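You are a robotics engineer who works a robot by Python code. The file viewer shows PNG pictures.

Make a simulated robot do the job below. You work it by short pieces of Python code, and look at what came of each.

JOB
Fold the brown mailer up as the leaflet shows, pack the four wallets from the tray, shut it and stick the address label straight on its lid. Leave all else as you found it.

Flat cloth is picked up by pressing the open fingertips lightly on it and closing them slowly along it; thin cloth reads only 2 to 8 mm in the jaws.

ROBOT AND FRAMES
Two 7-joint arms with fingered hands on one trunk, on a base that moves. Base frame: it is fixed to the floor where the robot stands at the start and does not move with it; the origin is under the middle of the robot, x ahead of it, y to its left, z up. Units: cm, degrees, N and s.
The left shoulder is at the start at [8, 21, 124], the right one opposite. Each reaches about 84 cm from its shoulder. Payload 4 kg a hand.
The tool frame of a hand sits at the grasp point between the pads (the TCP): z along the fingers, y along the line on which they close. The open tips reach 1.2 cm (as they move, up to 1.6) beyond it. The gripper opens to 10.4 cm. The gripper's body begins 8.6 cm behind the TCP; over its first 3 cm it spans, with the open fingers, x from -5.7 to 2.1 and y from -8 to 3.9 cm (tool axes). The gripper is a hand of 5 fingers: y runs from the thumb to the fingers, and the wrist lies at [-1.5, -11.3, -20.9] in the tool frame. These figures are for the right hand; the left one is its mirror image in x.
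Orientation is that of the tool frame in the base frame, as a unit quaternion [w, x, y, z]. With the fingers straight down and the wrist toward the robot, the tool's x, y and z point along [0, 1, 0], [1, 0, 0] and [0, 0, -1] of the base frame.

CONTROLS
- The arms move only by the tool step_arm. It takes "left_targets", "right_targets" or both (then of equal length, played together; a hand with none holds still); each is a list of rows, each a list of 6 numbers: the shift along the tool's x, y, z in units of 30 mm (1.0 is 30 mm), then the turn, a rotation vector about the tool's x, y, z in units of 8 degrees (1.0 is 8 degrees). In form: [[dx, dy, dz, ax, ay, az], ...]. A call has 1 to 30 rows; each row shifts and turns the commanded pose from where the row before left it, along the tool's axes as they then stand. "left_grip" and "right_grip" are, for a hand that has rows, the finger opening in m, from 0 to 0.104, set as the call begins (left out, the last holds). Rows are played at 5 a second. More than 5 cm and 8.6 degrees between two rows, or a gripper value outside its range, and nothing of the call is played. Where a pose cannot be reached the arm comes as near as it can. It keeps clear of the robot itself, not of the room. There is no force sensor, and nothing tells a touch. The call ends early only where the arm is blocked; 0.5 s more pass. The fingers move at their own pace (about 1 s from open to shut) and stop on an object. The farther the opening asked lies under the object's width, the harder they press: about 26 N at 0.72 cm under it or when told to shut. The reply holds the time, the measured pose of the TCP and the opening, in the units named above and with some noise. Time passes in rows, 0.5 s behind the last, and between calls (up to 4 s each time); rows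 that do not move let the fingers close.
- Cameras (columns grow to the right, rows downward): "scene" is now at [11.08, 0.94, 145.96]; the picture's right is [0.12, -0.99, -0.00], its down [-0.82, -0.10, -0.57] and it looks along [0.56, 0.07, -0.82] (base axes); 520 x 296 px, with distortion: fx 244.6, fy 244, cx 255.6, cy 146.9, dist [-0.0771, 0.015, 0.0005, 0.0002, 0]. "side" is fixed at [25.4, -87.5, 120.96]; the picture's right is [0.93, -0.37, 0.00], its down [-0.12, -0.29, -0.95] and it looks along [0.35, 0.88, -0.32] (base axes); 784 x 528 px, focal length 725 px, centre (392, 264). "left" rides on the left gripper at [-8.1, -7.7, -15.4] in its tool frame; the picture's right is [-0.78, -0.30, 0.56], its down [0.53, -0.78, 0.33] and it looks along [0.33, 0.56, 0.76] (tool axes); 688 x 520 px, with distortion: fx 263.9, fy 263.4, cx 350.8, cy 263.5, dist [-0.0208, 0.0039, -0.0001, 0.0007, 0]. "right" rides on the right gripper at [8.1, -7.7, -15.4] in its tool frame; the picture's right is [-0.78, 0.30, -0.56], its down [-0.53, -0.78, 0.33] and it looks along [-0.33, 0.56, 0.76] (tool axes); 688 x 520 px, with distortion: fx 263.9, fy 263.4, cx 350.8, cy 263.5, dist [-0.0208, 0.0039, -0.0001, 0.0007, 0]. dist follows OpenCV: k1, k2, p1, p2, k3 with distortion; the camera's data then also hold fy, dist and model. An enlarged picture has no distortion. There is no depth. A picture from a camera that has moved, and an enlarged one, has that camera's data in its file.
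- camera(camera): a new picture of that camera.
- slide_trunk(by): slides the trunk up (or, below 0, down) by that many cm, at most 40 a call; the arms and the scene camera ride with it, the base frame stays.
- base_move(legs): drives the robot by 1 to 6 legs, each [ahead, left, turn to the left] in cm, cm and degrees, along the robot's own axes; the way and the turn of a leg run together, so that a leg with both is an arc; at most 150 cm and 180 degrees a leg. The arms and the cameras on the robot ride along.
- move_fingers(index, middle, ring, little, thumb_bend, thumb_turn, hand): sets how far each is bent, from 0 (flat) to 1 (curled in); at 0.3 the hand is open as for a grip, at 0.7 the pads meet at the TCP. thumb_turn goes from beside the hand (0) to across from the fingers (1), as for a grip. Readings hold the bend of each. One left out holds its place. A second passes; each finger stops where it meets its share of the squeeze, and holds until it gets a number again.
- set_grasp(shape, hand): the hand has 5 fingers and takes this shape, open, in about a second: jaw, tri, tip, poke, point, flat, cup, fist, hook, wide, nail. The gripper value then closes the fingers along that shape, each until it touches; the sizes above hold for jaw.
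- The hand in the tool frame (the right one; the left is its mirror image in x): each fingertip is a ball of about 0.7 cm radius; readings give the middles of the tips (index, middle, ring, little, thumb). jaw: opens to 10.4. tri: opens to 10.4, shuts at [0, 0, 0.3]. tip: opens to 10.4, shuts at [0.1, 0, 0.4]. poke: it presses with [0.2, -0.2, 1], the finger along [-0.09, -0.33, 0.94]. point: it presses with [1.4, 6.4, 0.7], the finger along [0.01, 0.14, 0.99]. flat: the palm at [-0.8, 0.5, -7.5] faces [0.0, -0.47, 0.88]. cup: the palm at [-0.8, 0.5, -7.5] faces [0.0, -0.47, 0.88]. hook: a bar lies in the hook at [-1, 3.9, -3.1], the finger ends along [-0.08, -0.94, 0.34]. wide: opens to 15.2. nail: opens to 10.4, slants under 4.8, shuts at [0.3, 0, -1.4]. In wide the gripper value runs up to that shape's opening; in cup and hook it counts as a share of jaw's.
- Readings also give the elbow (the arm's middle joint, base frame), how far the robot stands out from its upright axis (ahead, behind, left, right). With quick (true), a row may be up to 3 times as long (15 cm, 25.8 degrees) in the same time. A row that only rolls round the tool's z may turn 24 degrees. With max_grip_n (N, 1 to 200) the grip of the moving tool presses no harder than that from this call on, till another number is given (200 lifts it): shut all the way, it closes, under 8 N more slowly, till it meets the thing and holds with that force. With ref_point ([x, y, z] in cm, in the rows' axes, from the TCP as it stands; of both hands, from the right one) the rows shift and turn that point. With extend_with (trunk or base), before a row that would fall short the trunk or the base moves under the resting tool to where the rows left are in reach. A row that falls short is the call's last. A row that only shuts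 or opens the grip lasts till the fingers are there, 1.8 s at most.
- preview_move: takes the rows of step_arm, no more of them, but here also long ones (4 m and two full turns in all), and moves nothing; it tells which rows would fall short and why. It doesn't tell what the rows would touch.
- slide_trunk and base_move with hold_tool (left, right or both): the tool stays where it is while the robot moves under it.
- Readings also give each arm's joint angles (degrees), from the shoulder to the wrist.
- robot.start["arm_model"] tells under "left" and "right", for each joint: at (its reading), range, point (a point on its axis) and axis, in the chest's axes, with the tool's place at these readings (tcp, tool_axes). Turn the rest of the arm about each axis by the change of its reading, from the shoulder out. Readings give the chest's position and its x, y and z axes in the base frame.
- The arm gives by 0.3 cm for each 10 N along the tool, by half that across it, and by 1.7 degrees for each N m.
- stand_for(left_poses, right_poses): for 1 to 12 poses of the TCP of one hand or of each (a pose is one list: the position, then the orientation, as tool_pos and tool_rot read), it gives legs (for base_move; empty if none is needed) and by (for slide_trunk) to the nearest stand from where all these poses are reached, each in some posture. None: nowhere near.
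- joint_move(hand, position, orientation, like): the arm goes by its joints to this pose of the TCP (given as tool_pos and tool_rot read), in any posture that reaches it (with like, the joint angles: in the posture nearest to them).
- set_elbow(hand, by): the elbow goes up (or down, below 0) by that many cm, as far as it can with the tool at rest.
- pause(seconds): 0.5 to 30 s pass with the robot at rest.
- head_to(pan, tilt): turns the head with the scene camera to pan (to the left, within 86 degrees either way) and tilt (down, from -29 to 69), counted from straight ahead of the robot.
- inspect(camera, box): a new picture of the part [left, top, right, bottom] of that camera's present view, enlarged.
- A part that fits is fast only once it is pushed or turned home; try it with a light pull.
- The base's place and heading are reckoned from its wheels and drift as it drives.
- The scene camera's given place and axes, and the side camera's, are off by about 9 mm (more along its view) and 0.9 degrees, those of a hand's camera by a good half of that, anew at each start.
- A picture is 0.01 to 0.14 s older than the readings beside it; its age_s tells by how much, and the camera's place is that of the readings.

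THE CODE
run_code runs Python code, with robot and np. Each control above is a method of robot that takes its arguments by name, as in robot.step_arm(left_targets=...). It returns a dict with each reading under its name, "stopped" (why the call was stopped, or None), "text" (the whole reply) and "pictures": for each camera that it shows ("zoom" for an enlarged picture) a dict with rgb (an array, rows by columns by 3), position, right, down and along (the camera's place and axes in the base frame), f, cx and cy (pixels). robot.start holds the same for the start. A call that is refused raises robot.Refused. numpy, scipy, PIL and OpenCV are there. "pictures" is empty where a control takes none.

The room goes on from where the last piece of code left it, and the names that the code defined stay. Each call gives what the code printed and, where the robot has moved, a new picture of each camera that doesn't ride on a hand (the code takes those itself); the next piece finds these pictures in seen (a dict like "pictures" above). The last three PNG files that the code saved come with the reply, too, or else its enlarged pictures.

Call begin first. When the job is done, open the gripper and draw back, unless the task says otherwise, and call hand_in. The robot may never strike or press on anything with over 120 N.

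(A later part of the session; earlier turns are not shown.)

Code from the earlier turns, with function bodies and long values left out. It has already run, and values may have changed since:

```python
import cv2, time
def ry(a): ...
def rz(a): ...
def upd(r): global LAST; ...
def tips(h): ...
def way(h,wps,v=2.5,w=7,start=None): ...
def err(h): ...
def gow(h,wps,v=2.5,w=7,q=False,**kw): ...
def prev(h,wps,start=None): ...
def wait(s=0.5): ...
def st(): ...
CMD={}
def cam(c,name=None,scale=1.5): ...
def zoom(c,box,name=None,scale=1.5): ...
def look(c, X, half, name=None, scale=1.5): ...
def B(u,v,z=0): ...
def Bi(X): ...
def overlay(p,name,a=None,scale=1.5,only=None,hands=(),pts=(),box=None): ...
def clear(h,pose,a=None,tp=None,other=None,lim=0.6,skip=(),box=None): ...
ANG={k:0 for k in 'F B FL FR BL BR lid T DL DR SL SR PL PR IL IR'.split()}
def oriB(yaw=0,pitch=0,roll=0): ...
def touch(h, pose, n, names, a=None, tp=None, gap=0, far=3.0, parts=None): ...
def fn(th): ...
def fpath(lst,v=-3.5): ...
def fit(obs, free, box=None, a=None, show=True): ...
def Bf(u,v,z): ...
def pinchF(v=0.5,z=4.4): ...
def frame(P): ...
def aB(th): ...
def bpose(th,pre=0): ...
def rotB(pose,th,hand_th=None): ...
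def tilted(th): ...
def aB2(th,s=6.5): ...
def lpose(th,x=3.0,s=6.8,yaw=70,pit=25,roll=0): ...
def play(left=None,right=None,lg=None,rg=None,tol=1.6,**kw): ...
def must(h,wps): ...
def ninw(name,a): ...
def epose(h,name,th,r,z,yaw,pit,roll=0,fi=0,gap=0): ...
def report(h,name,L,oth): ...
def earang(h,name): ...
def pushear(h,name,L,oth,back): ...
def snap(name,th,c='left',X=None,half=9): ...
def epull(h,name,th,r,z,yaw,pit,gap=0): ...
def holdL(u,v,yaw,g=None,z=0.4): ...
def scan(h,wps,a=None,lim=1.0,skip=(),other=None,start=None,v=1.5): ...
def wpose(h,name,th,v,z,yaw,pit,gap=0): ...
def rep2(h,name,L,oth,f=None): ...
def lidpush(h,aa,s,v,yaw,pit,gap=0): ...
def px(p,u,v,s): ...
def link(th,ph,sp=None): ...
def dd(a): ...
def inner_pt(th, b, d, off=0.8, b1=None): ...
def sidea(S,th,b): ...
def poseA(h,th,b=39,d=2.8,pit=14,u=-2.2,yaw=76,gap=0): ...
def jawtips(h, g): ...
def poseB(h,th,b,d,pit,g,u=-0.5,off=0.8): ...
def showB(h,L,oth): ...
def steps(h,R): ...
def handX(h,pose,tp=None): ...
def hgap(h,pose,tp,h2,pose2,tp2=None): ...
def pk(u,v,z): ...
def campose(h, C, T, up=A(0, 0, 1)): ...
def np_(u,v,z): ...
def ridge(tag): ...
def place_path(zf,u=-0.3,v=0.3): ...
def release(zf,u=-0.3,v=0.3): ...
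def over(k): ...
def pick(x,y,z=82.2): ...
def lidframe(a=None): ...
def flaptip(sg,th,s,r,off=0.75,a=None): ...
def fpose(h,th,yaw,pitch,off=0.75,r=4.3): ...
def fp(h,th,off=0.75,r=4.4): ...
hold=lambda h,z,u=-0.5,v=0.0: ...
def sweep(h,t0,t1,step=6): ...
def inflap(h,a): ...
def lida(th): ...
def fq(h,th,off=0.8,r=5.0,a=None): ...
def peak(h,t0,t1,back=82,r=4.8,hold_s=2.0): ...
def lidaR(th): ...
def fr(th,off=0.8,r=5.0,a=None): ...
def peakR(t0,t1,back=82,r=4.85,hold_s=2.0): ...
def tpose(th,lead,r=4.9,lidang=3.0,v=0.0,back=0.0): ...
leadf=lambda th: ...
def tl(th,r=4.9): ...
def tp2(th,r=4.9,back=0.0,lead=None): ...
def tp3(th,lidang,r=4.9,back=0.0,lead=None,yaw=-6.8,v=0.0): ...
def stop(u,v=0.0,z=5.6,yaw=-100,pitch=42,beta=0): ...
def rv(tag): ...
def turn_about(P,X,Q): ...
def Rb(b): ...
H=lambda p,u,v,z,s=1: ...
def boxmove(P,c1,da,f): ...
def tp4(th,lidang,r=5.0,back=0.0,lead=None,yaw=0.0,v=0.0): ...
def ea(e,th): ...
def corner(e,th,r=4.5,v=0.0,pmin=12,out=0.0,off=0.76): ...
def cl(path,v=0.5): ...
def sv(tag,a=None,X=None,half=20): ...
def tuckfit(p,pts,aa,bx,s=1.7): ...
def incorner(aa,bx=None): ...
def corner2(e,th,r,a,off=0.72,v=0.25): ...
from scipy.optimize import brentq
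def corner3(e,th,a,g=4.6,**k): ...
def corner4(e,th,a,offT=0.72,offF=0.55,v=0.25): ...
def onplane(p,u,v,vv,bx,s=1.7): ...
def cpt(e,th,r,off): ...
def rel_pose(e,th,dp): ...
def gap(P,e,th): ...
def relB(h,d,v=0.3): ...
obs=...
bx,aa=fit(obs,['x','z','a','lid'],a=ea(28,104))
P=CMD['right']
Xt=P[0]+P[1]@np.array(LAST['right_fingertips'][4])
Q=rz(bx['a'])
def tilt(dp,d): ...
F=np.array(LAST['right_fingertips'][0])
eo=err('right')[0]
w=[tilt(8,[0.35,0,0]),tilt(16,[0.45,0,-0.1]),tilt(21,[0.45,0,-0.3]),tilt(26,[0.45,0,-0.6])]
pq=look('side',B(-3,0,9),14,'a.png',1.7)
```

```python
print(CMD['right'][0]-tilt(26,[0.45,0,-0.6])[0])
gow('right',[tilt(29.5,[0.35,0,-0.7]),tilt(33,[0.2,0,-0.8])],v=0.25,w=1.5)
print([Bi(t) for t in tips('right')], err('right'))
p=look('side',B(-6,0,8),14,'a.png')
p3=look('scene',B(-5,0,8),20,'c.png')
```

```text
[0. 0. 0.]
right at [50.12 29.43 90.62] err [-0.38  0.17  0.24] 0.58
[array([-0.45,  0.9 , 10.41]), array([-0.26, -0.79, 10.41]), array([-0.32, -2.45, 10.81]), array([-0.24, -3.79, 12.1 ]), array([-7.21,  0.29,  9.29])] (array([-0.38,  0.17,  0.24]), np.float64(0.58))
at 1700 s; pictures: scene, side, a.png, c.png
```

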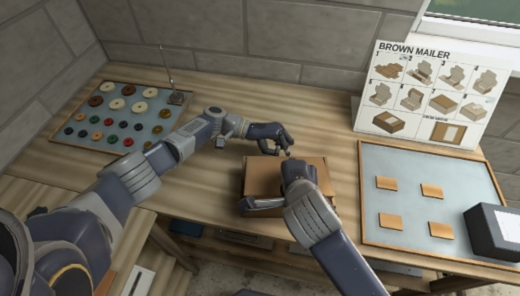

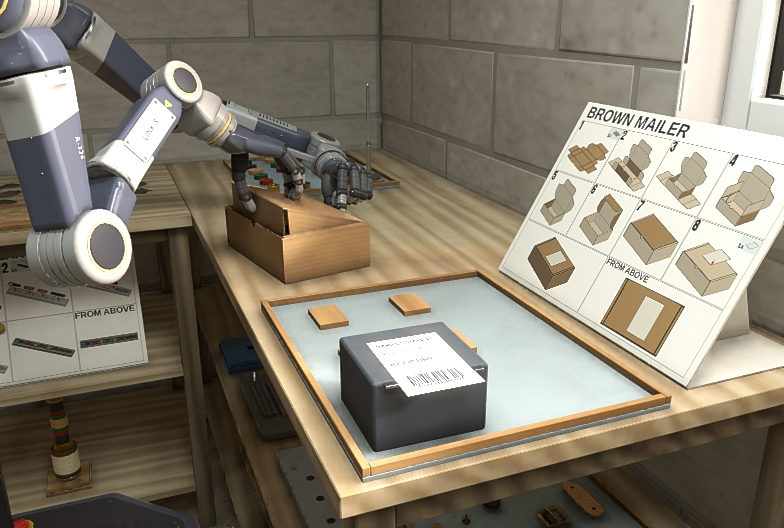

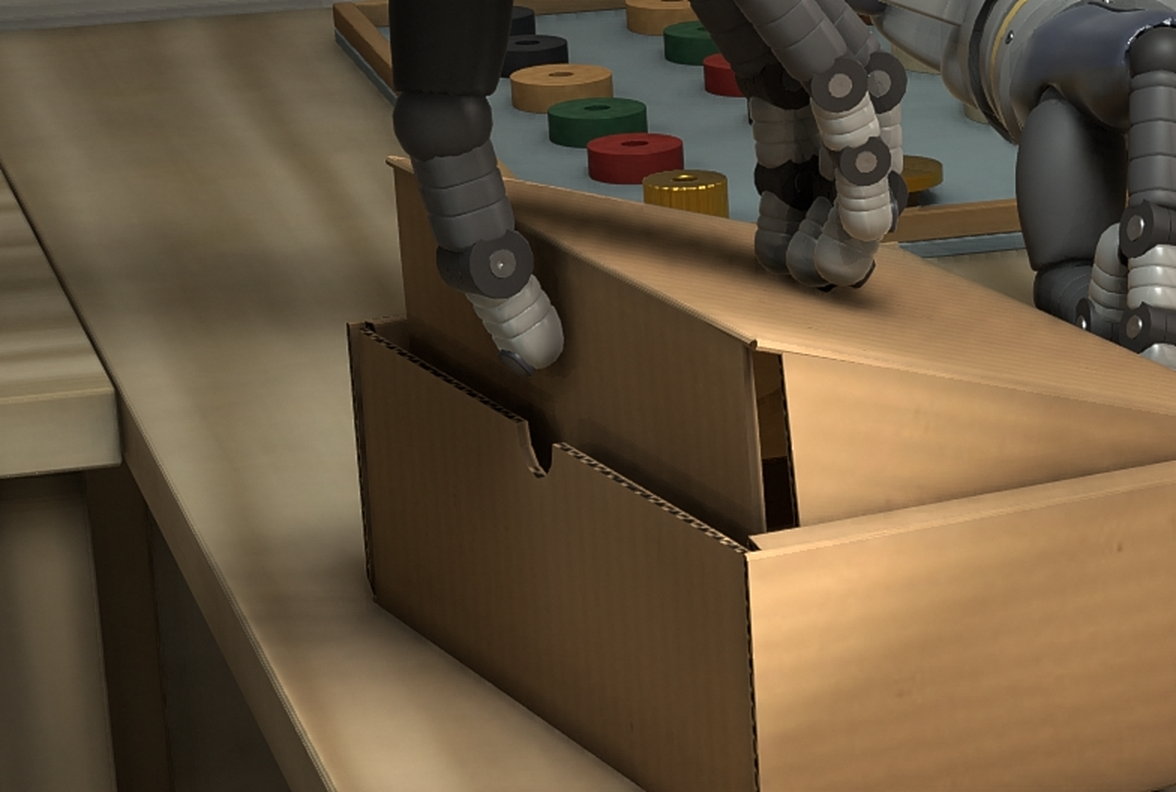

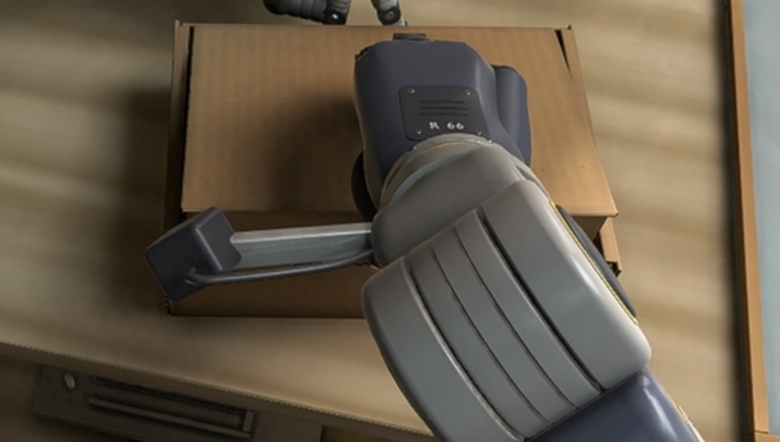

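```python
g=5.4
for k in range(3):
    g+=1.0
    Pc=CMD['right']
    play(right=[(Pc[0]-0.5*Pc[1][:,1],Pc[1])],rg=g)
    print(g,[Bi(t).round(2) for t in tips('right')[[0,1,4]]], err('right'))
p=look('side',B(-6,0,8),14,'a.png')
p3=look('scene',B(-5,0,8),20,'c.png')
```

```text
6.4 [array([-0.24,  1.07, 10.36]), array([-0.22, -0.62, 10.36]), array([-7.62,  0.38,  9.15])] (array([-0.31,  0.28,  0.16]), np.float64(0.51))
7.4 [array([-0.1 ,  1.08, 10.17]), array([-0.08, -0.64, 10.17]), array([-9.  ,  0.23,  8.68])] (array([-0.24,  0.24, -0.02]), np.float64(0.34))
8.4 [array([-0.22,  1.01, 10.05]), array([-0.14, -0.78, 10.06]), array([-9.96,  0.32,  8.51])] (array([-0.3 ,  0.16, -0.1 ]), np.float64(0.34))
at 1703 s; pictures: scene, side, a.png, c.png
```

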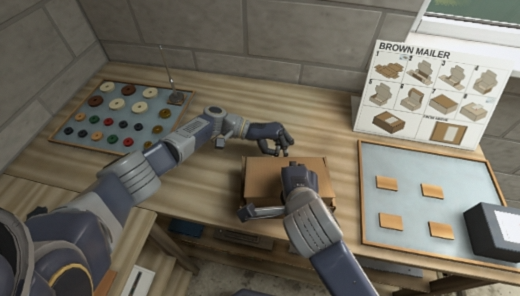

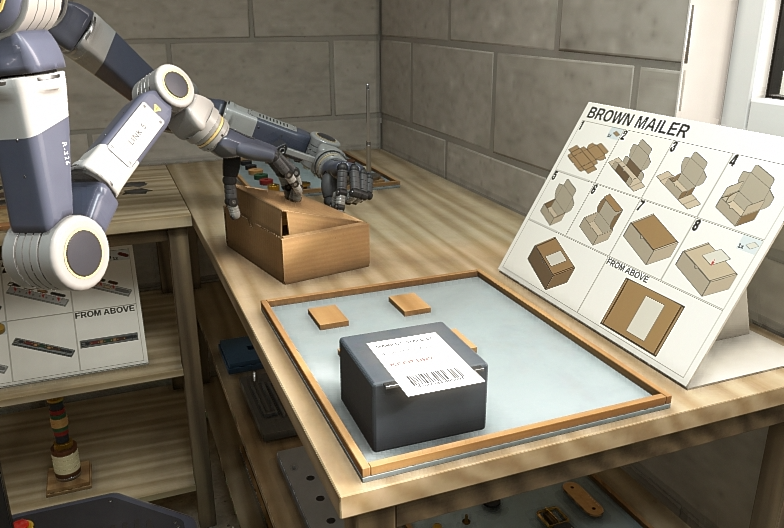

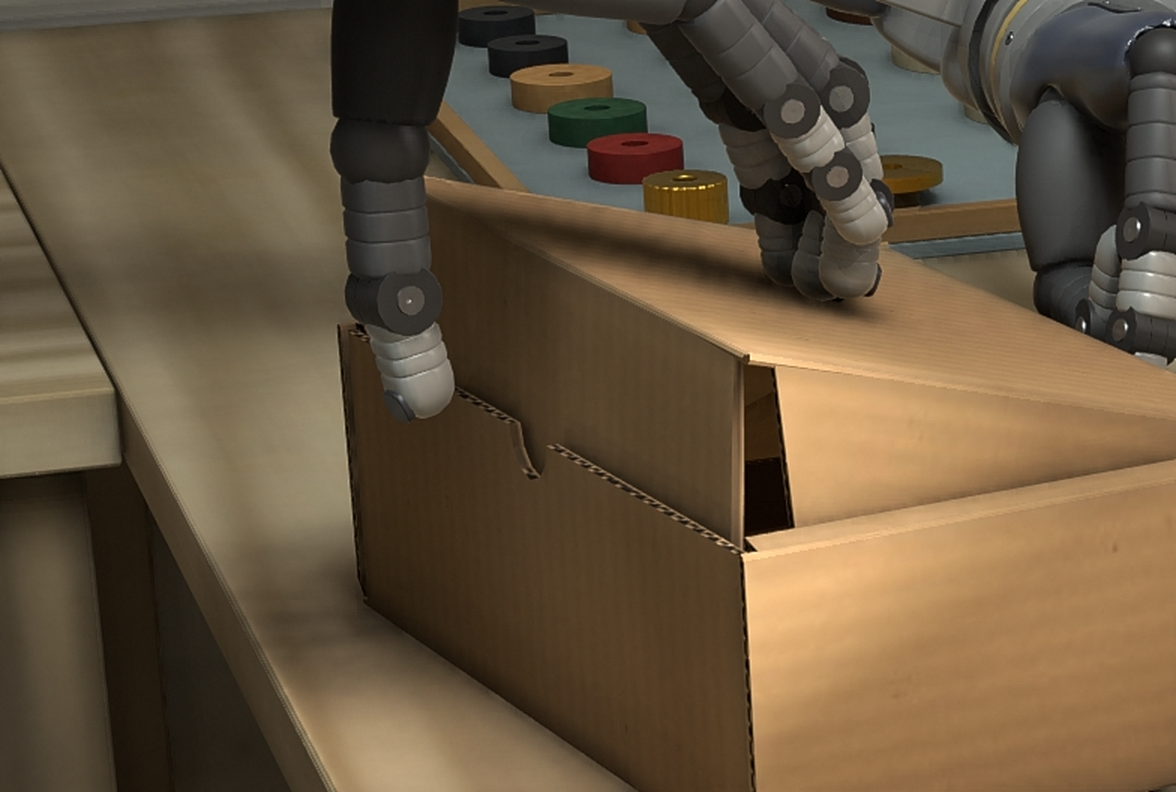

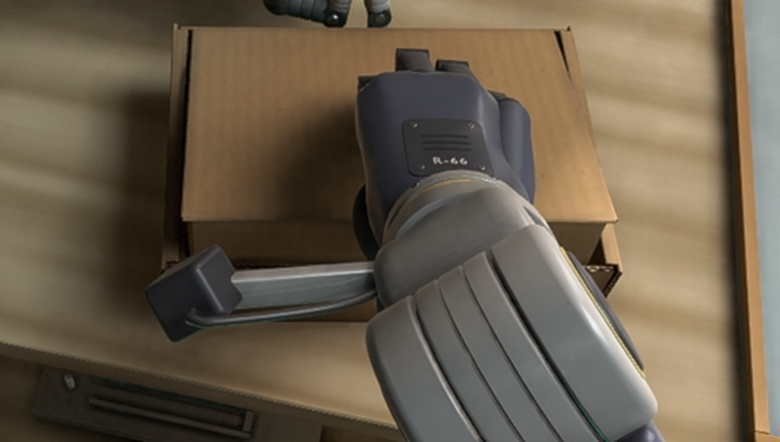

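```python
relB('right',[-0.25,0,-1.1],v=0.2)
print([Bi(t).round(2) for t in tips('right')[[0,1,4]]], err('right'))
p=look('side',B(-6,0,8),14,'a.png')
p3=look('scene',B(-5,0,8),20,'c.png')
```

```text
[array([-0.58,  1.01,  9.12]), array([-0.5 , -0.78,  9.14]), array([-10.31,   0.3 ,   7.54])] (array([-0.4 ,  0.14,  0.05]), np.float64(0.29))
at 1705 s; pictures: scene, side, a.png, c.png
```

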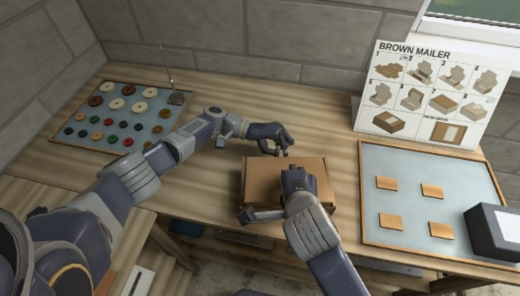

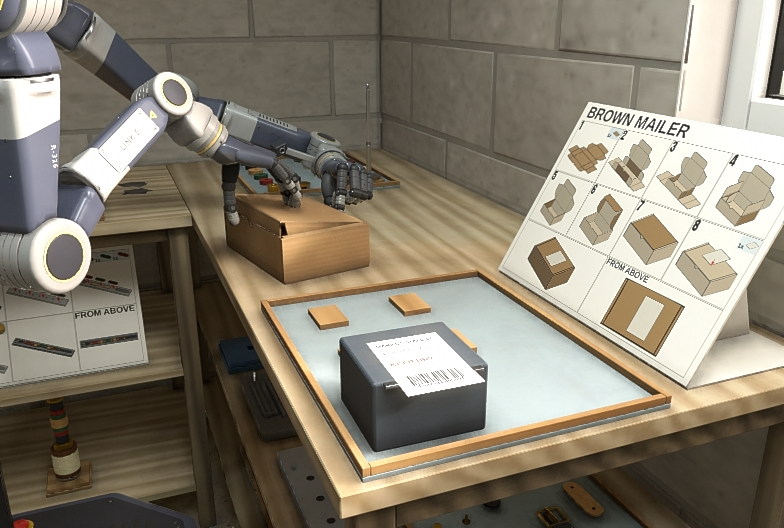

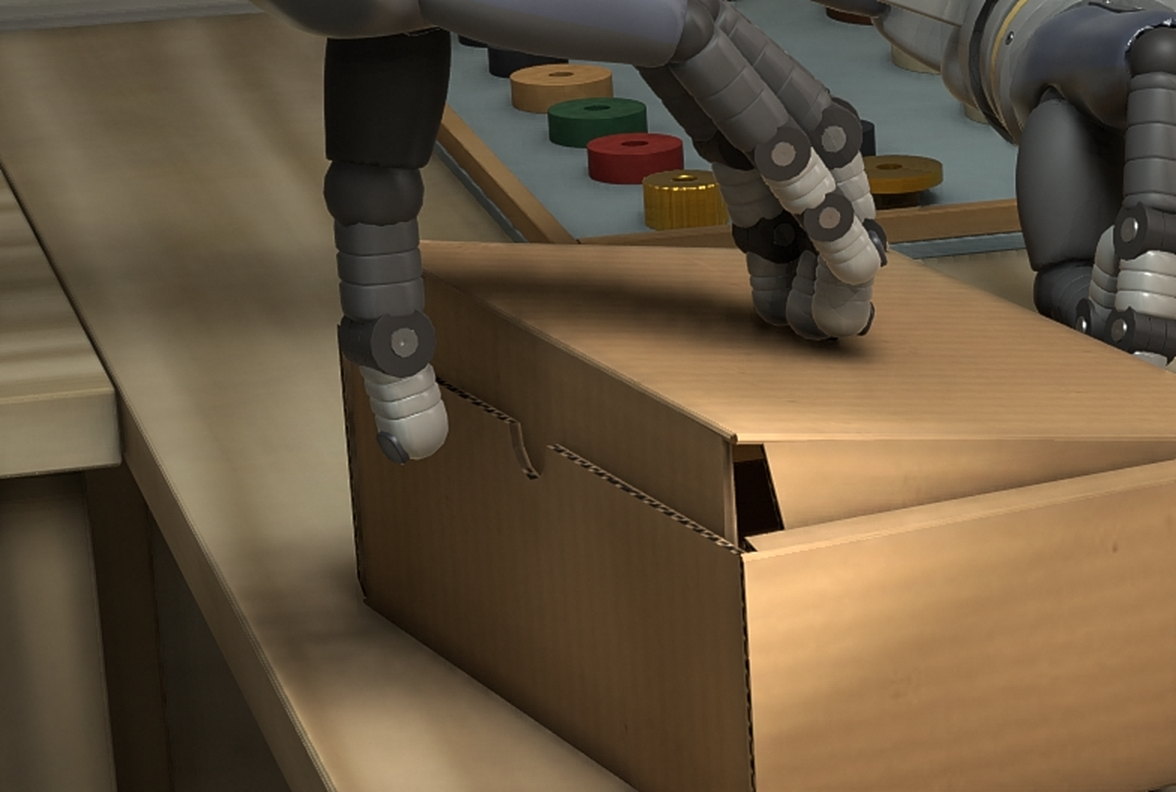

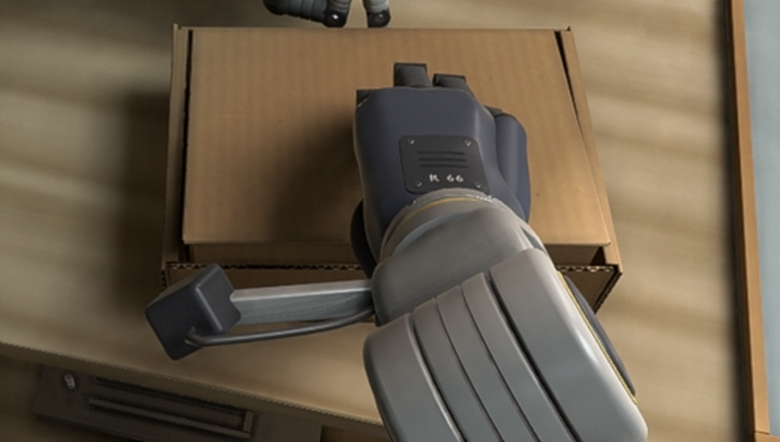

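```python
relB('right',[-0.1,0,-1.0],v=0.2)
print([Bi(t).round(2) for t in tips('right')[[0,1,4]]], err('right'))
p=look('side',B(-3,-3,7),14,'a.png')
p3=look('scene',B(-3,0,8),20,'c.png')
```

```text
[array([-0.66,  0.94,  8.13]), array([-0.74, -0.79,  8.08]), array([-10.39,   0.21,   6.56])] (array([-0.36,  0.06,  0.07]), np.float64(0.28))
at 1707 s; pictures: scene, side, a.png, c.png
```

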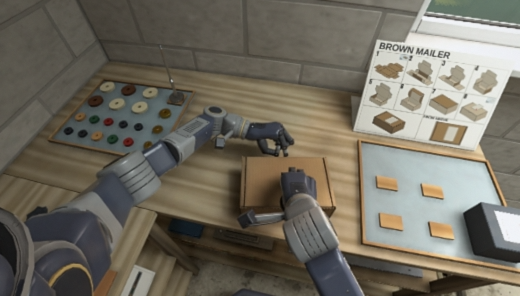

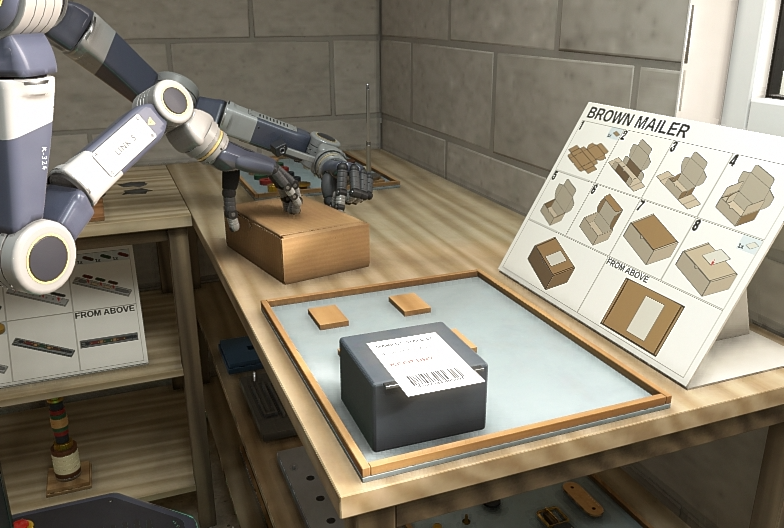

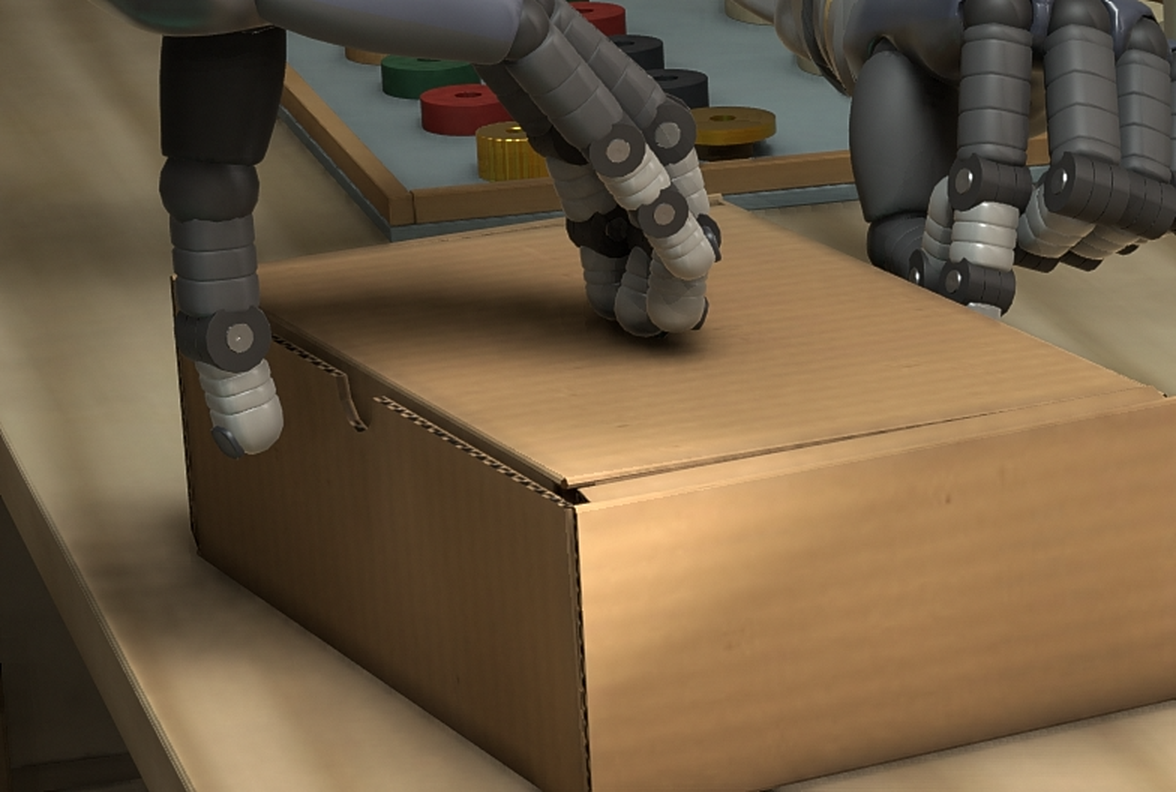

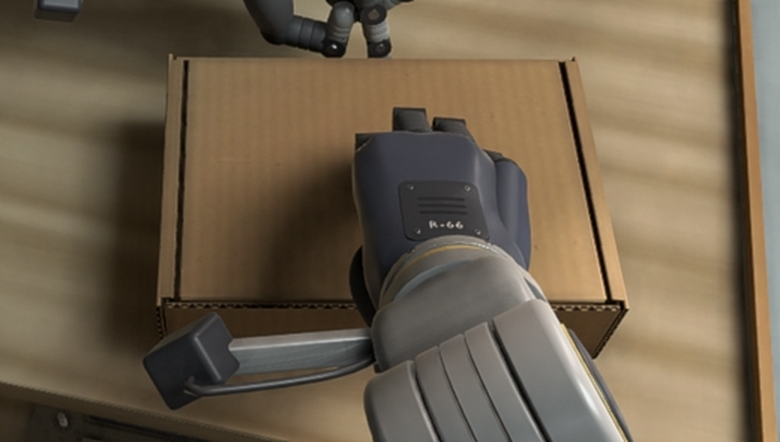

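```python
for k in range(2):
    relB('right',[0,0,-0.25],v=0.1)
    print([Bi(t).round(2) for t in tips('right')[[0,1,4]]], err('right'), LAST['right_tips'] if 'right_tips' in LAST else '')
    p=look('side',B(-6,-8,7),7,'a%d.png'%k)
```

```text
[array([-0.65,  1.01,  7.86]), array([-0.57, -0.73,  7.89]), array([-10.38,   0.3 ,   6.29])] (array([-0.37,  0.14,  0.05]), np.float64(0.24)) 
[array([-0.58,  0.95,  7.67]), array([-0.69, -0.89,  7.67]), array([-10.31,   0.24,   6.07])] (array([-0.29,  0.09,  0.09]), np.float64(0.24))
at 1709 s; pictures: scene, side, a0.png, a1.png
```

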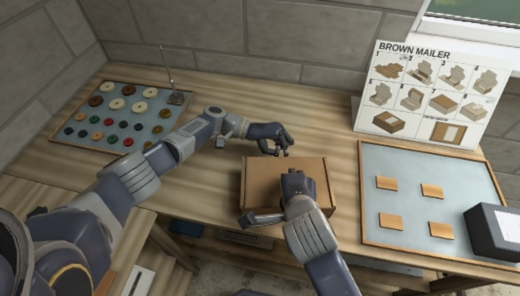

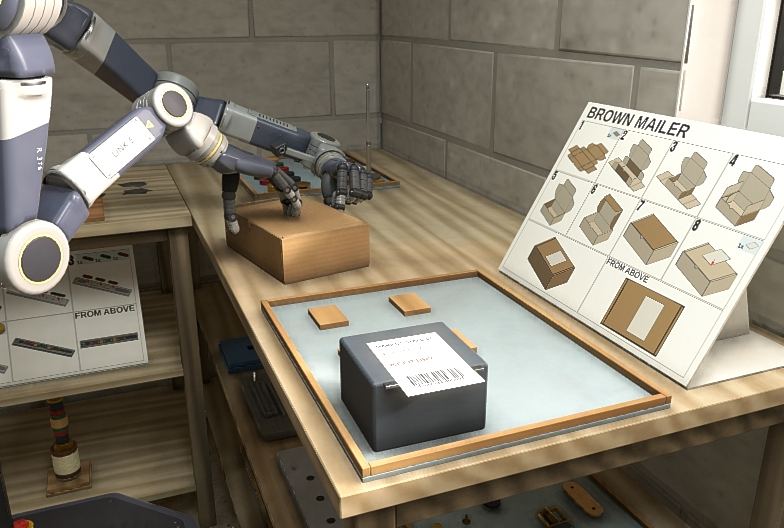

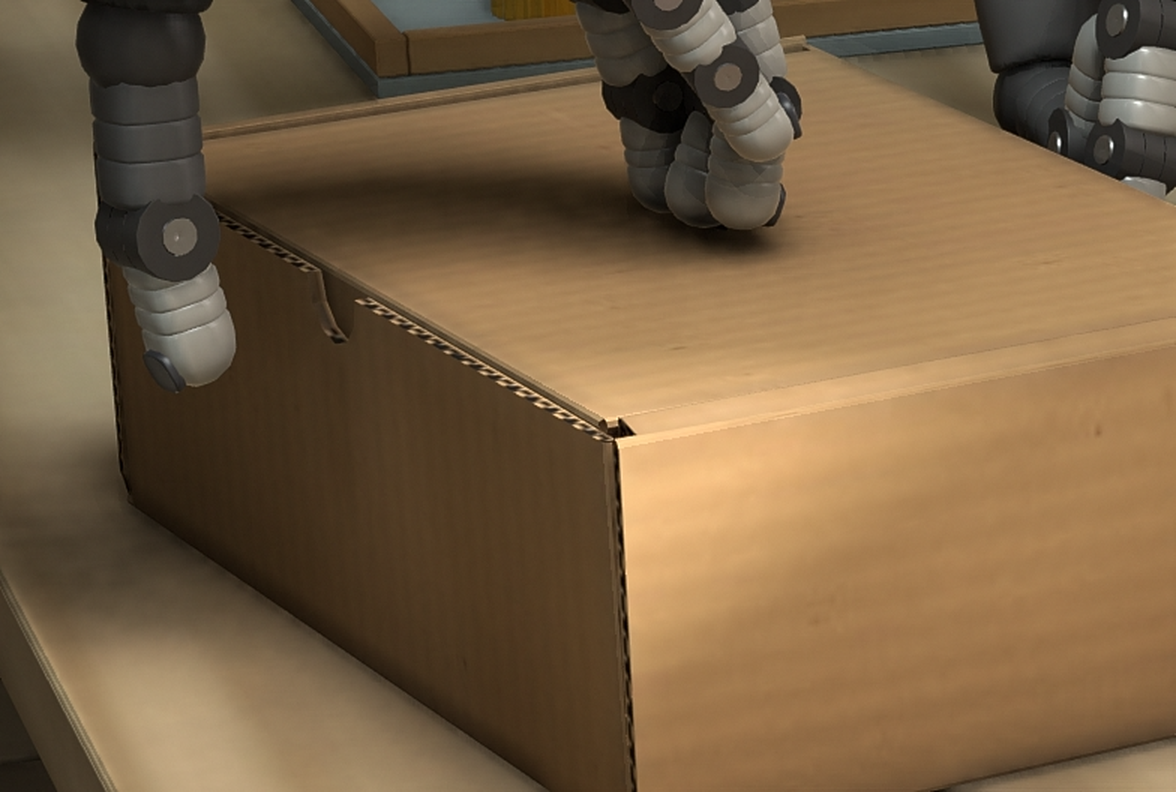

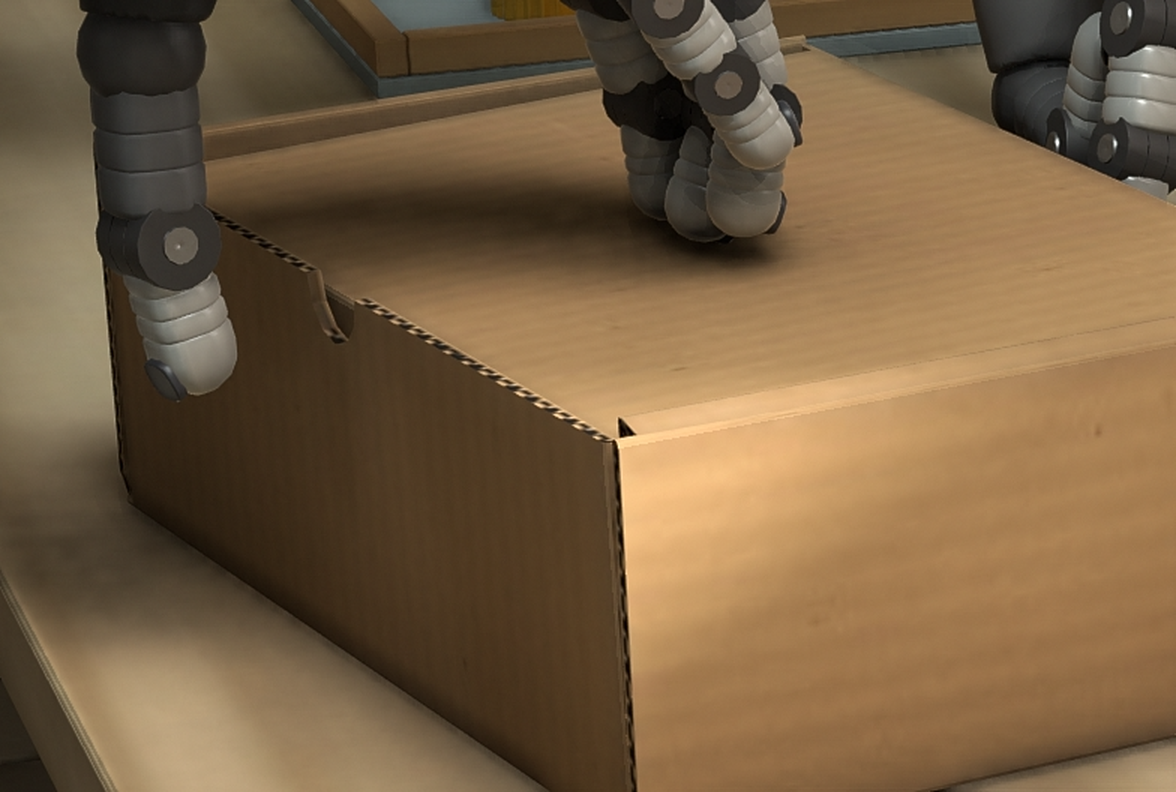

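```python
wait(4)
relB('right',[0,0,0.8],v=0.15)
p=look('side',B(-6,-8,7),7,'a0.png')
relB('right',[0,0,1.2],v=0.2)
wait(2)
p=look('side',B(-6,-8,7),7,'a1.png')
print([Bi(t).round(2) for t in tips('right')[[0,1,4]]], err('right'))
```

```text
[array([-0.59,  0.87,  9.53]), array([-0.54, -0.86,  9.55]), array([-10.33,   0.16,   7.99])] (array([-0.29,  0.01, -0.02]), np.float64(0.36))
at 1718 s; pictures: scene, side, a0.png, a1.png
```

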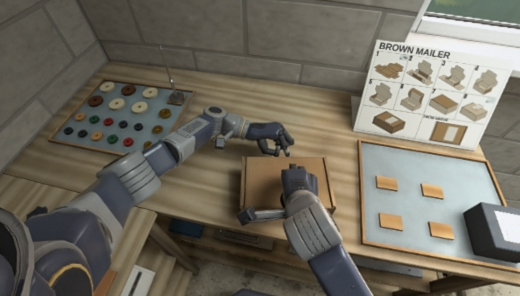

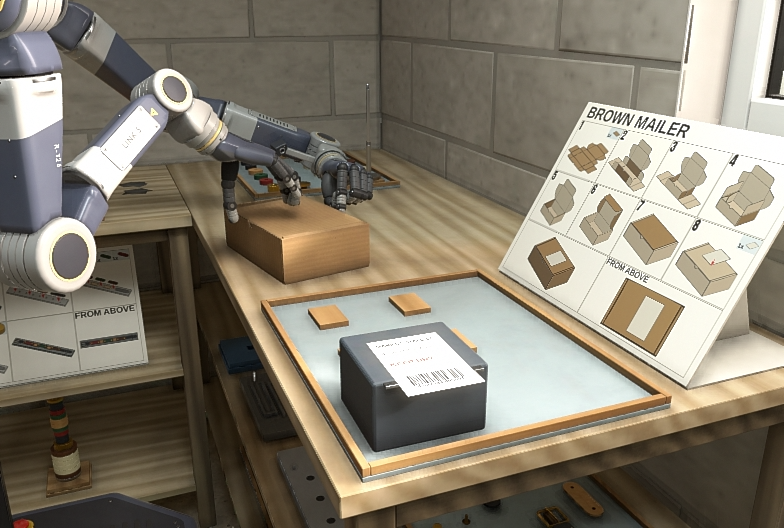

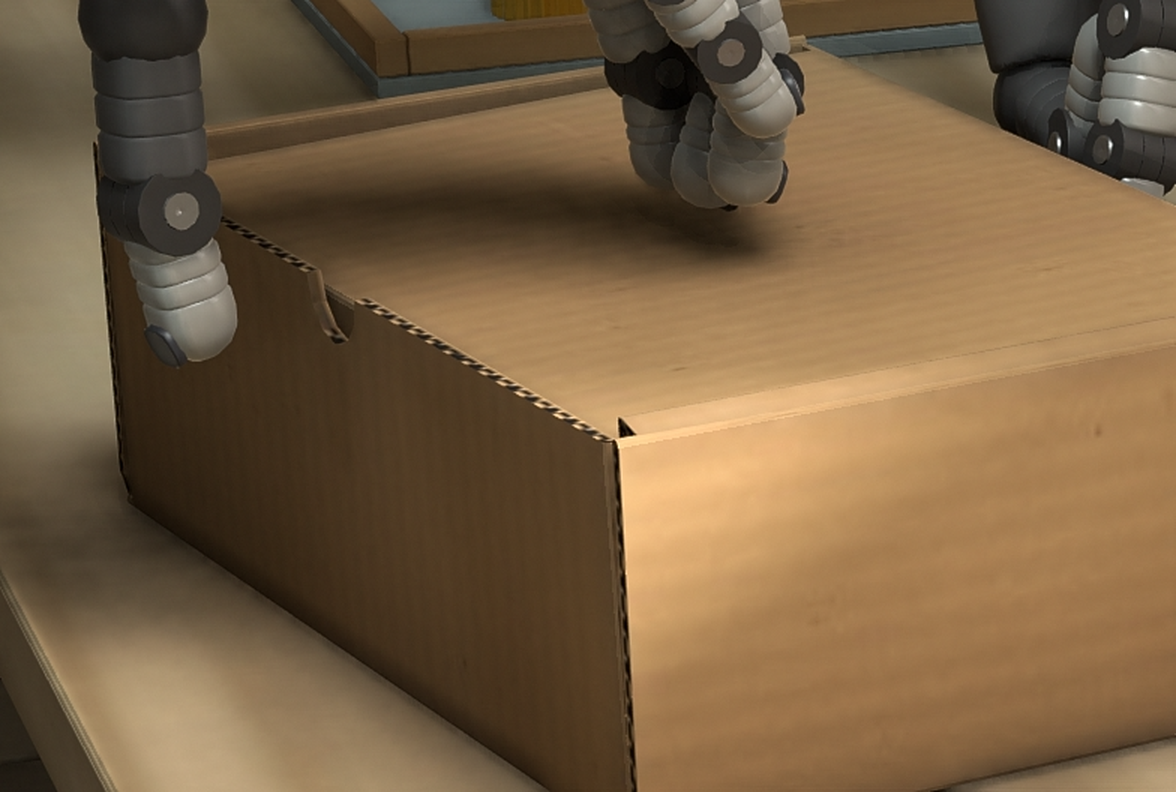

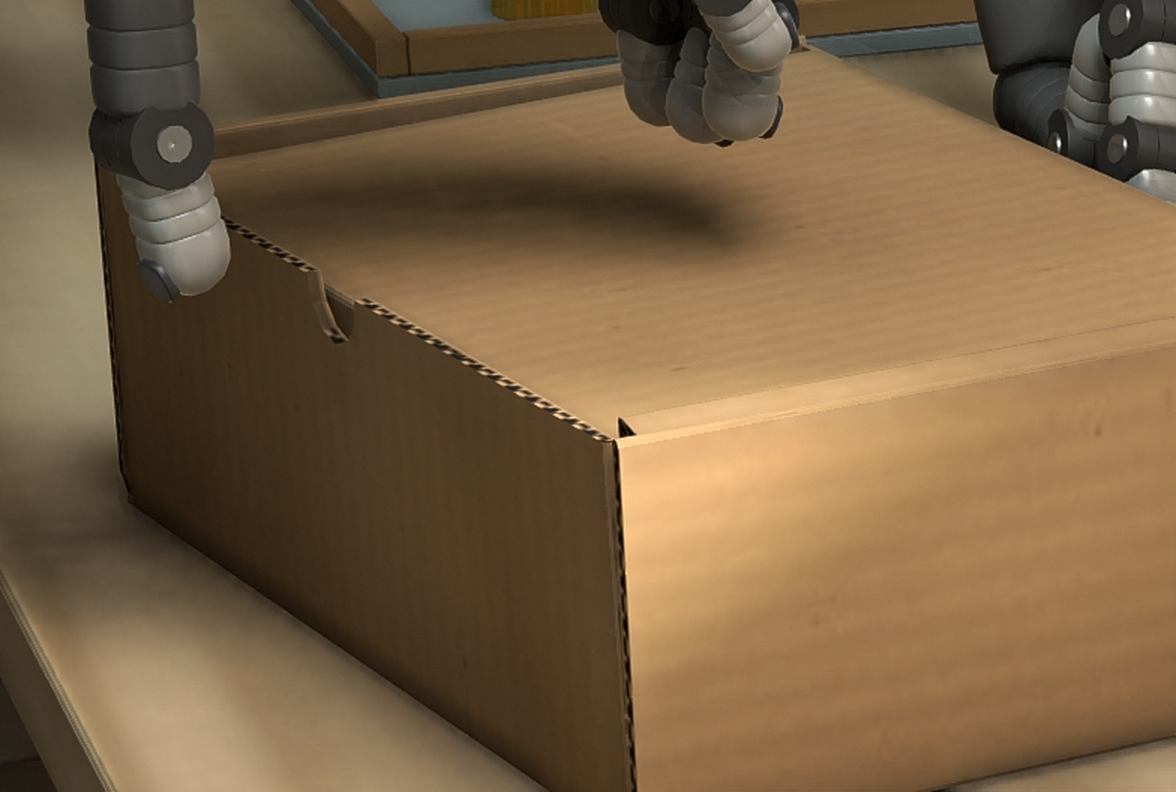

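```python
ANG.update(ea(-2,90))
relB('right',[-1,0,8],v=1.5)
kw=dict(yaw=-97,pitch=40,beta=20)
gow('left',[stop(11,-1,5.6,**kw)],v=0.6)
p=look('scene',B(0,0,7),22,'c.png')
overlay(p,'c.png',ANG,1.5)
ps=look('side',B(0,0,5),18,'a.png')
overlay(ps,'a.png',ANG,1.5)
```

```text
left at [64.98 31.01 86.34] err [-0.16  0.19  0.24] 0.31
at 1720 s; pictures: scene, side, c.png, a.png
```

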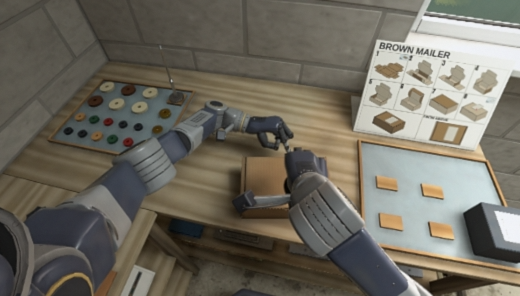

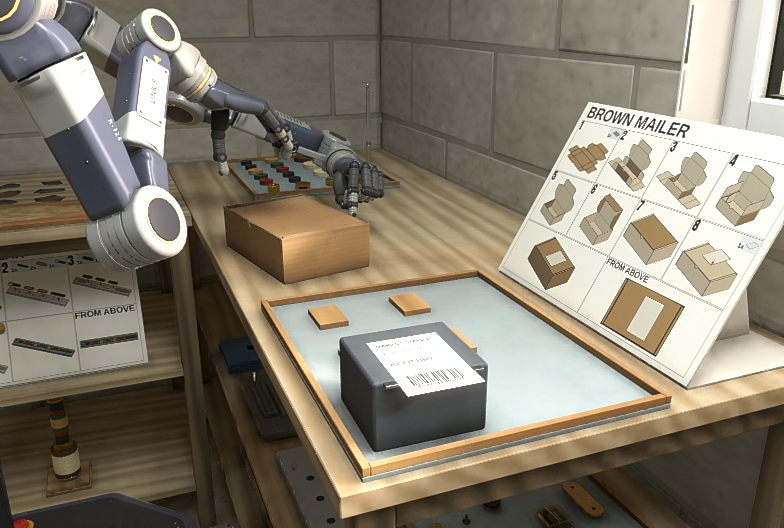

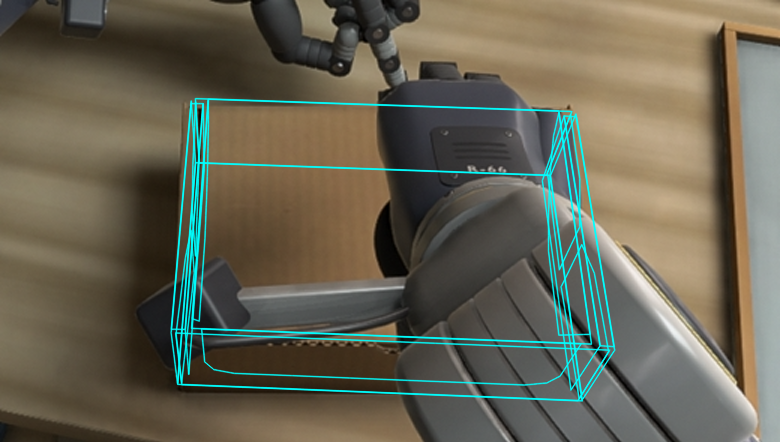

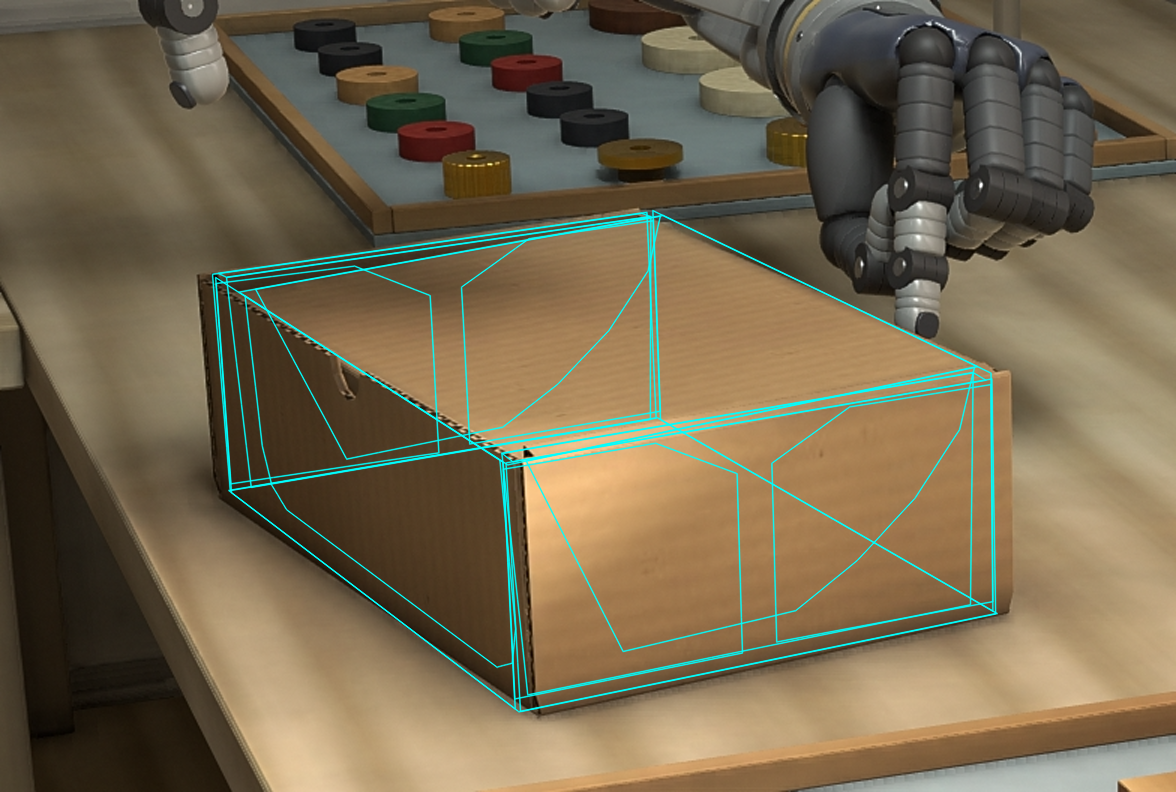

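```python
wl=[stop(11.5,6,8,**kw),stop(11,15,13,**kw),(B(6,25,18),oriB(-88,35))]
print(prev('left',wl) if False else '')
gow('left',wl,v=2)
z1=zoom('side',[590,240,710,370],'a.png',1.5)
z2=zoom('side',[660,200,780,310],'b.png',1.5)
z3=zoom('side',[510,225,610,305],'c.png',1.2)
print(z1['rgb'].shape)
```

```text
left at [55.23 55.26 98.77] err [-0.25 -0.14  0.37] 0.48
(528, 784, 3)
at 1724 s; pictures: scene, side, a.png, b.png, c.png
```

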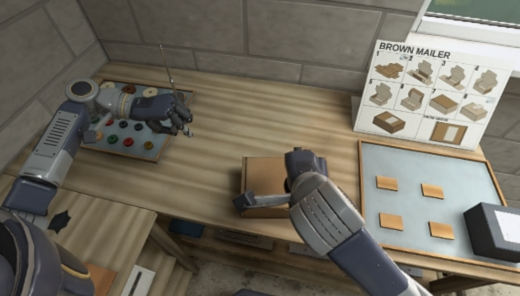

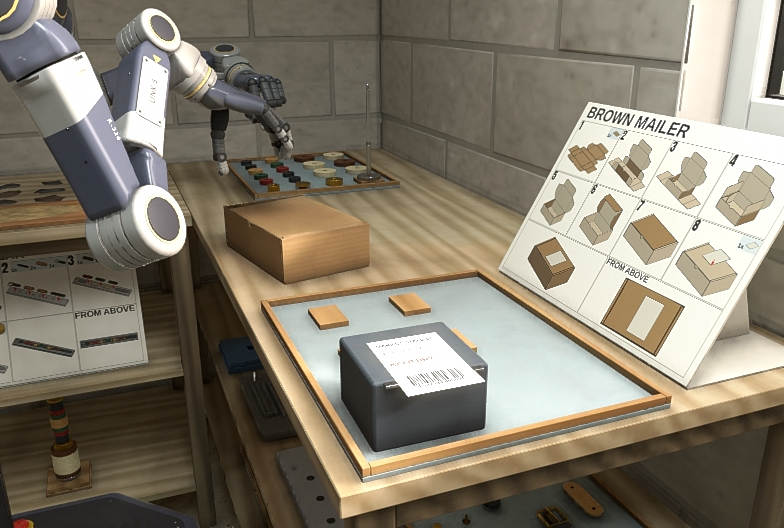

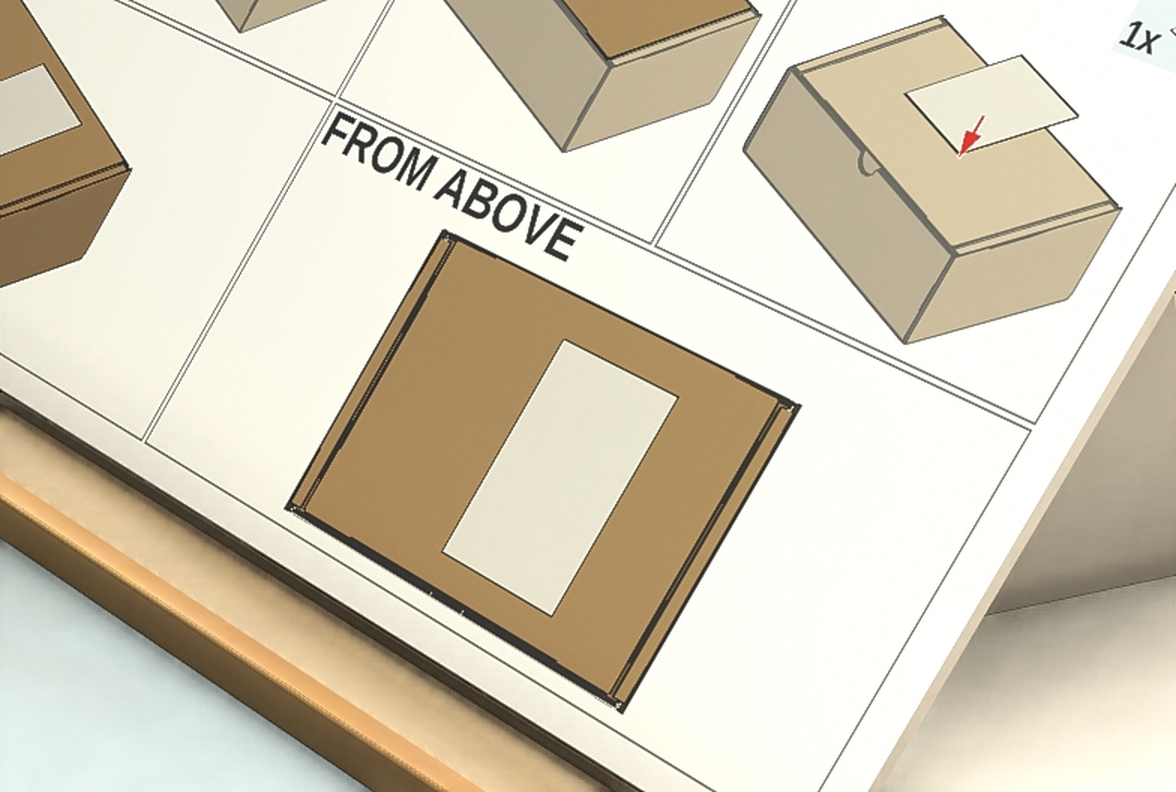

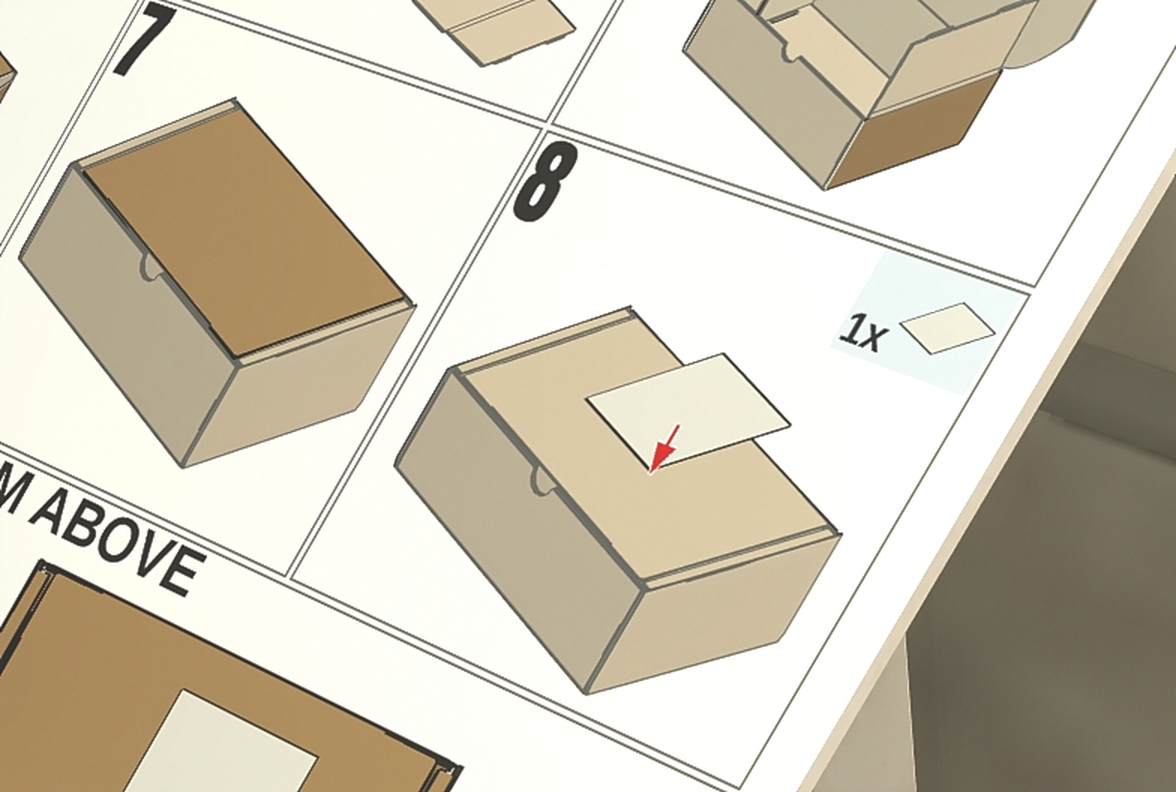

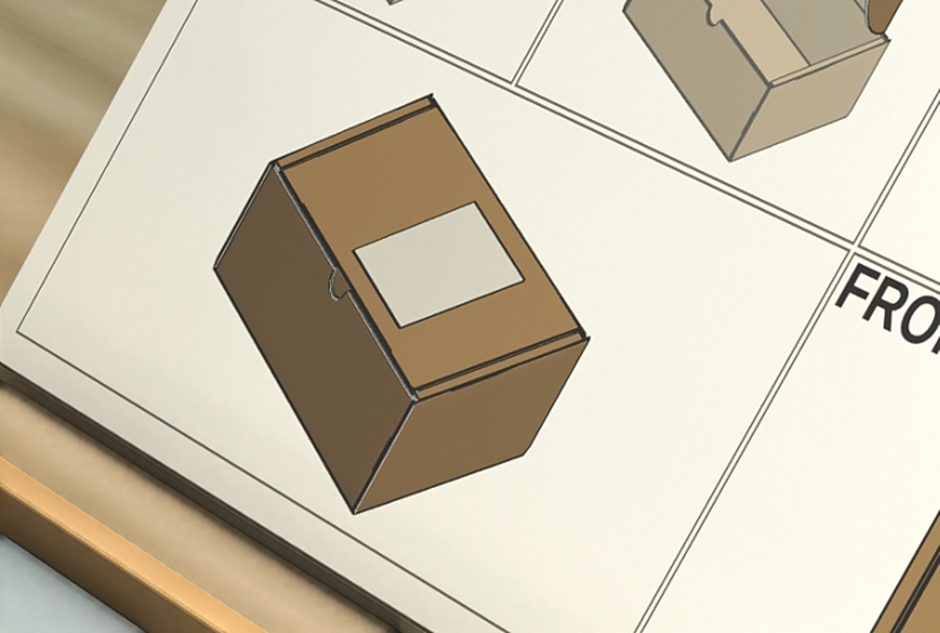

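```python
src=np.float32([[444,230],[801,406],[623,713],[285,508]]); dst=np.float32([[7.85,11.9],[7.85,-11.9],[-7.85,-11.9],[-7.85,11.9]])
H=cv2.getPerspectiveTransform(src,dst)
lab=cv2.perspectiveTransform(np.float32([[[564,339],[678,397],[552,616],[442,551]]]),H)[0]
print(lab, lab.mean(0))
zl=zoom('side',[325,300,505,460],'a.png',1.5)
zl2=zoom('side',[365,315,495,405],'b.png',1.5)
```

```text
[[ 5.75  1.82]
 [ 5.75 -5.73]
 [-5.74 -5.75]
 [-5.74  1.82]] [ 0.   -1.96]
at 1724 s; pictures: a.png, b.png
```

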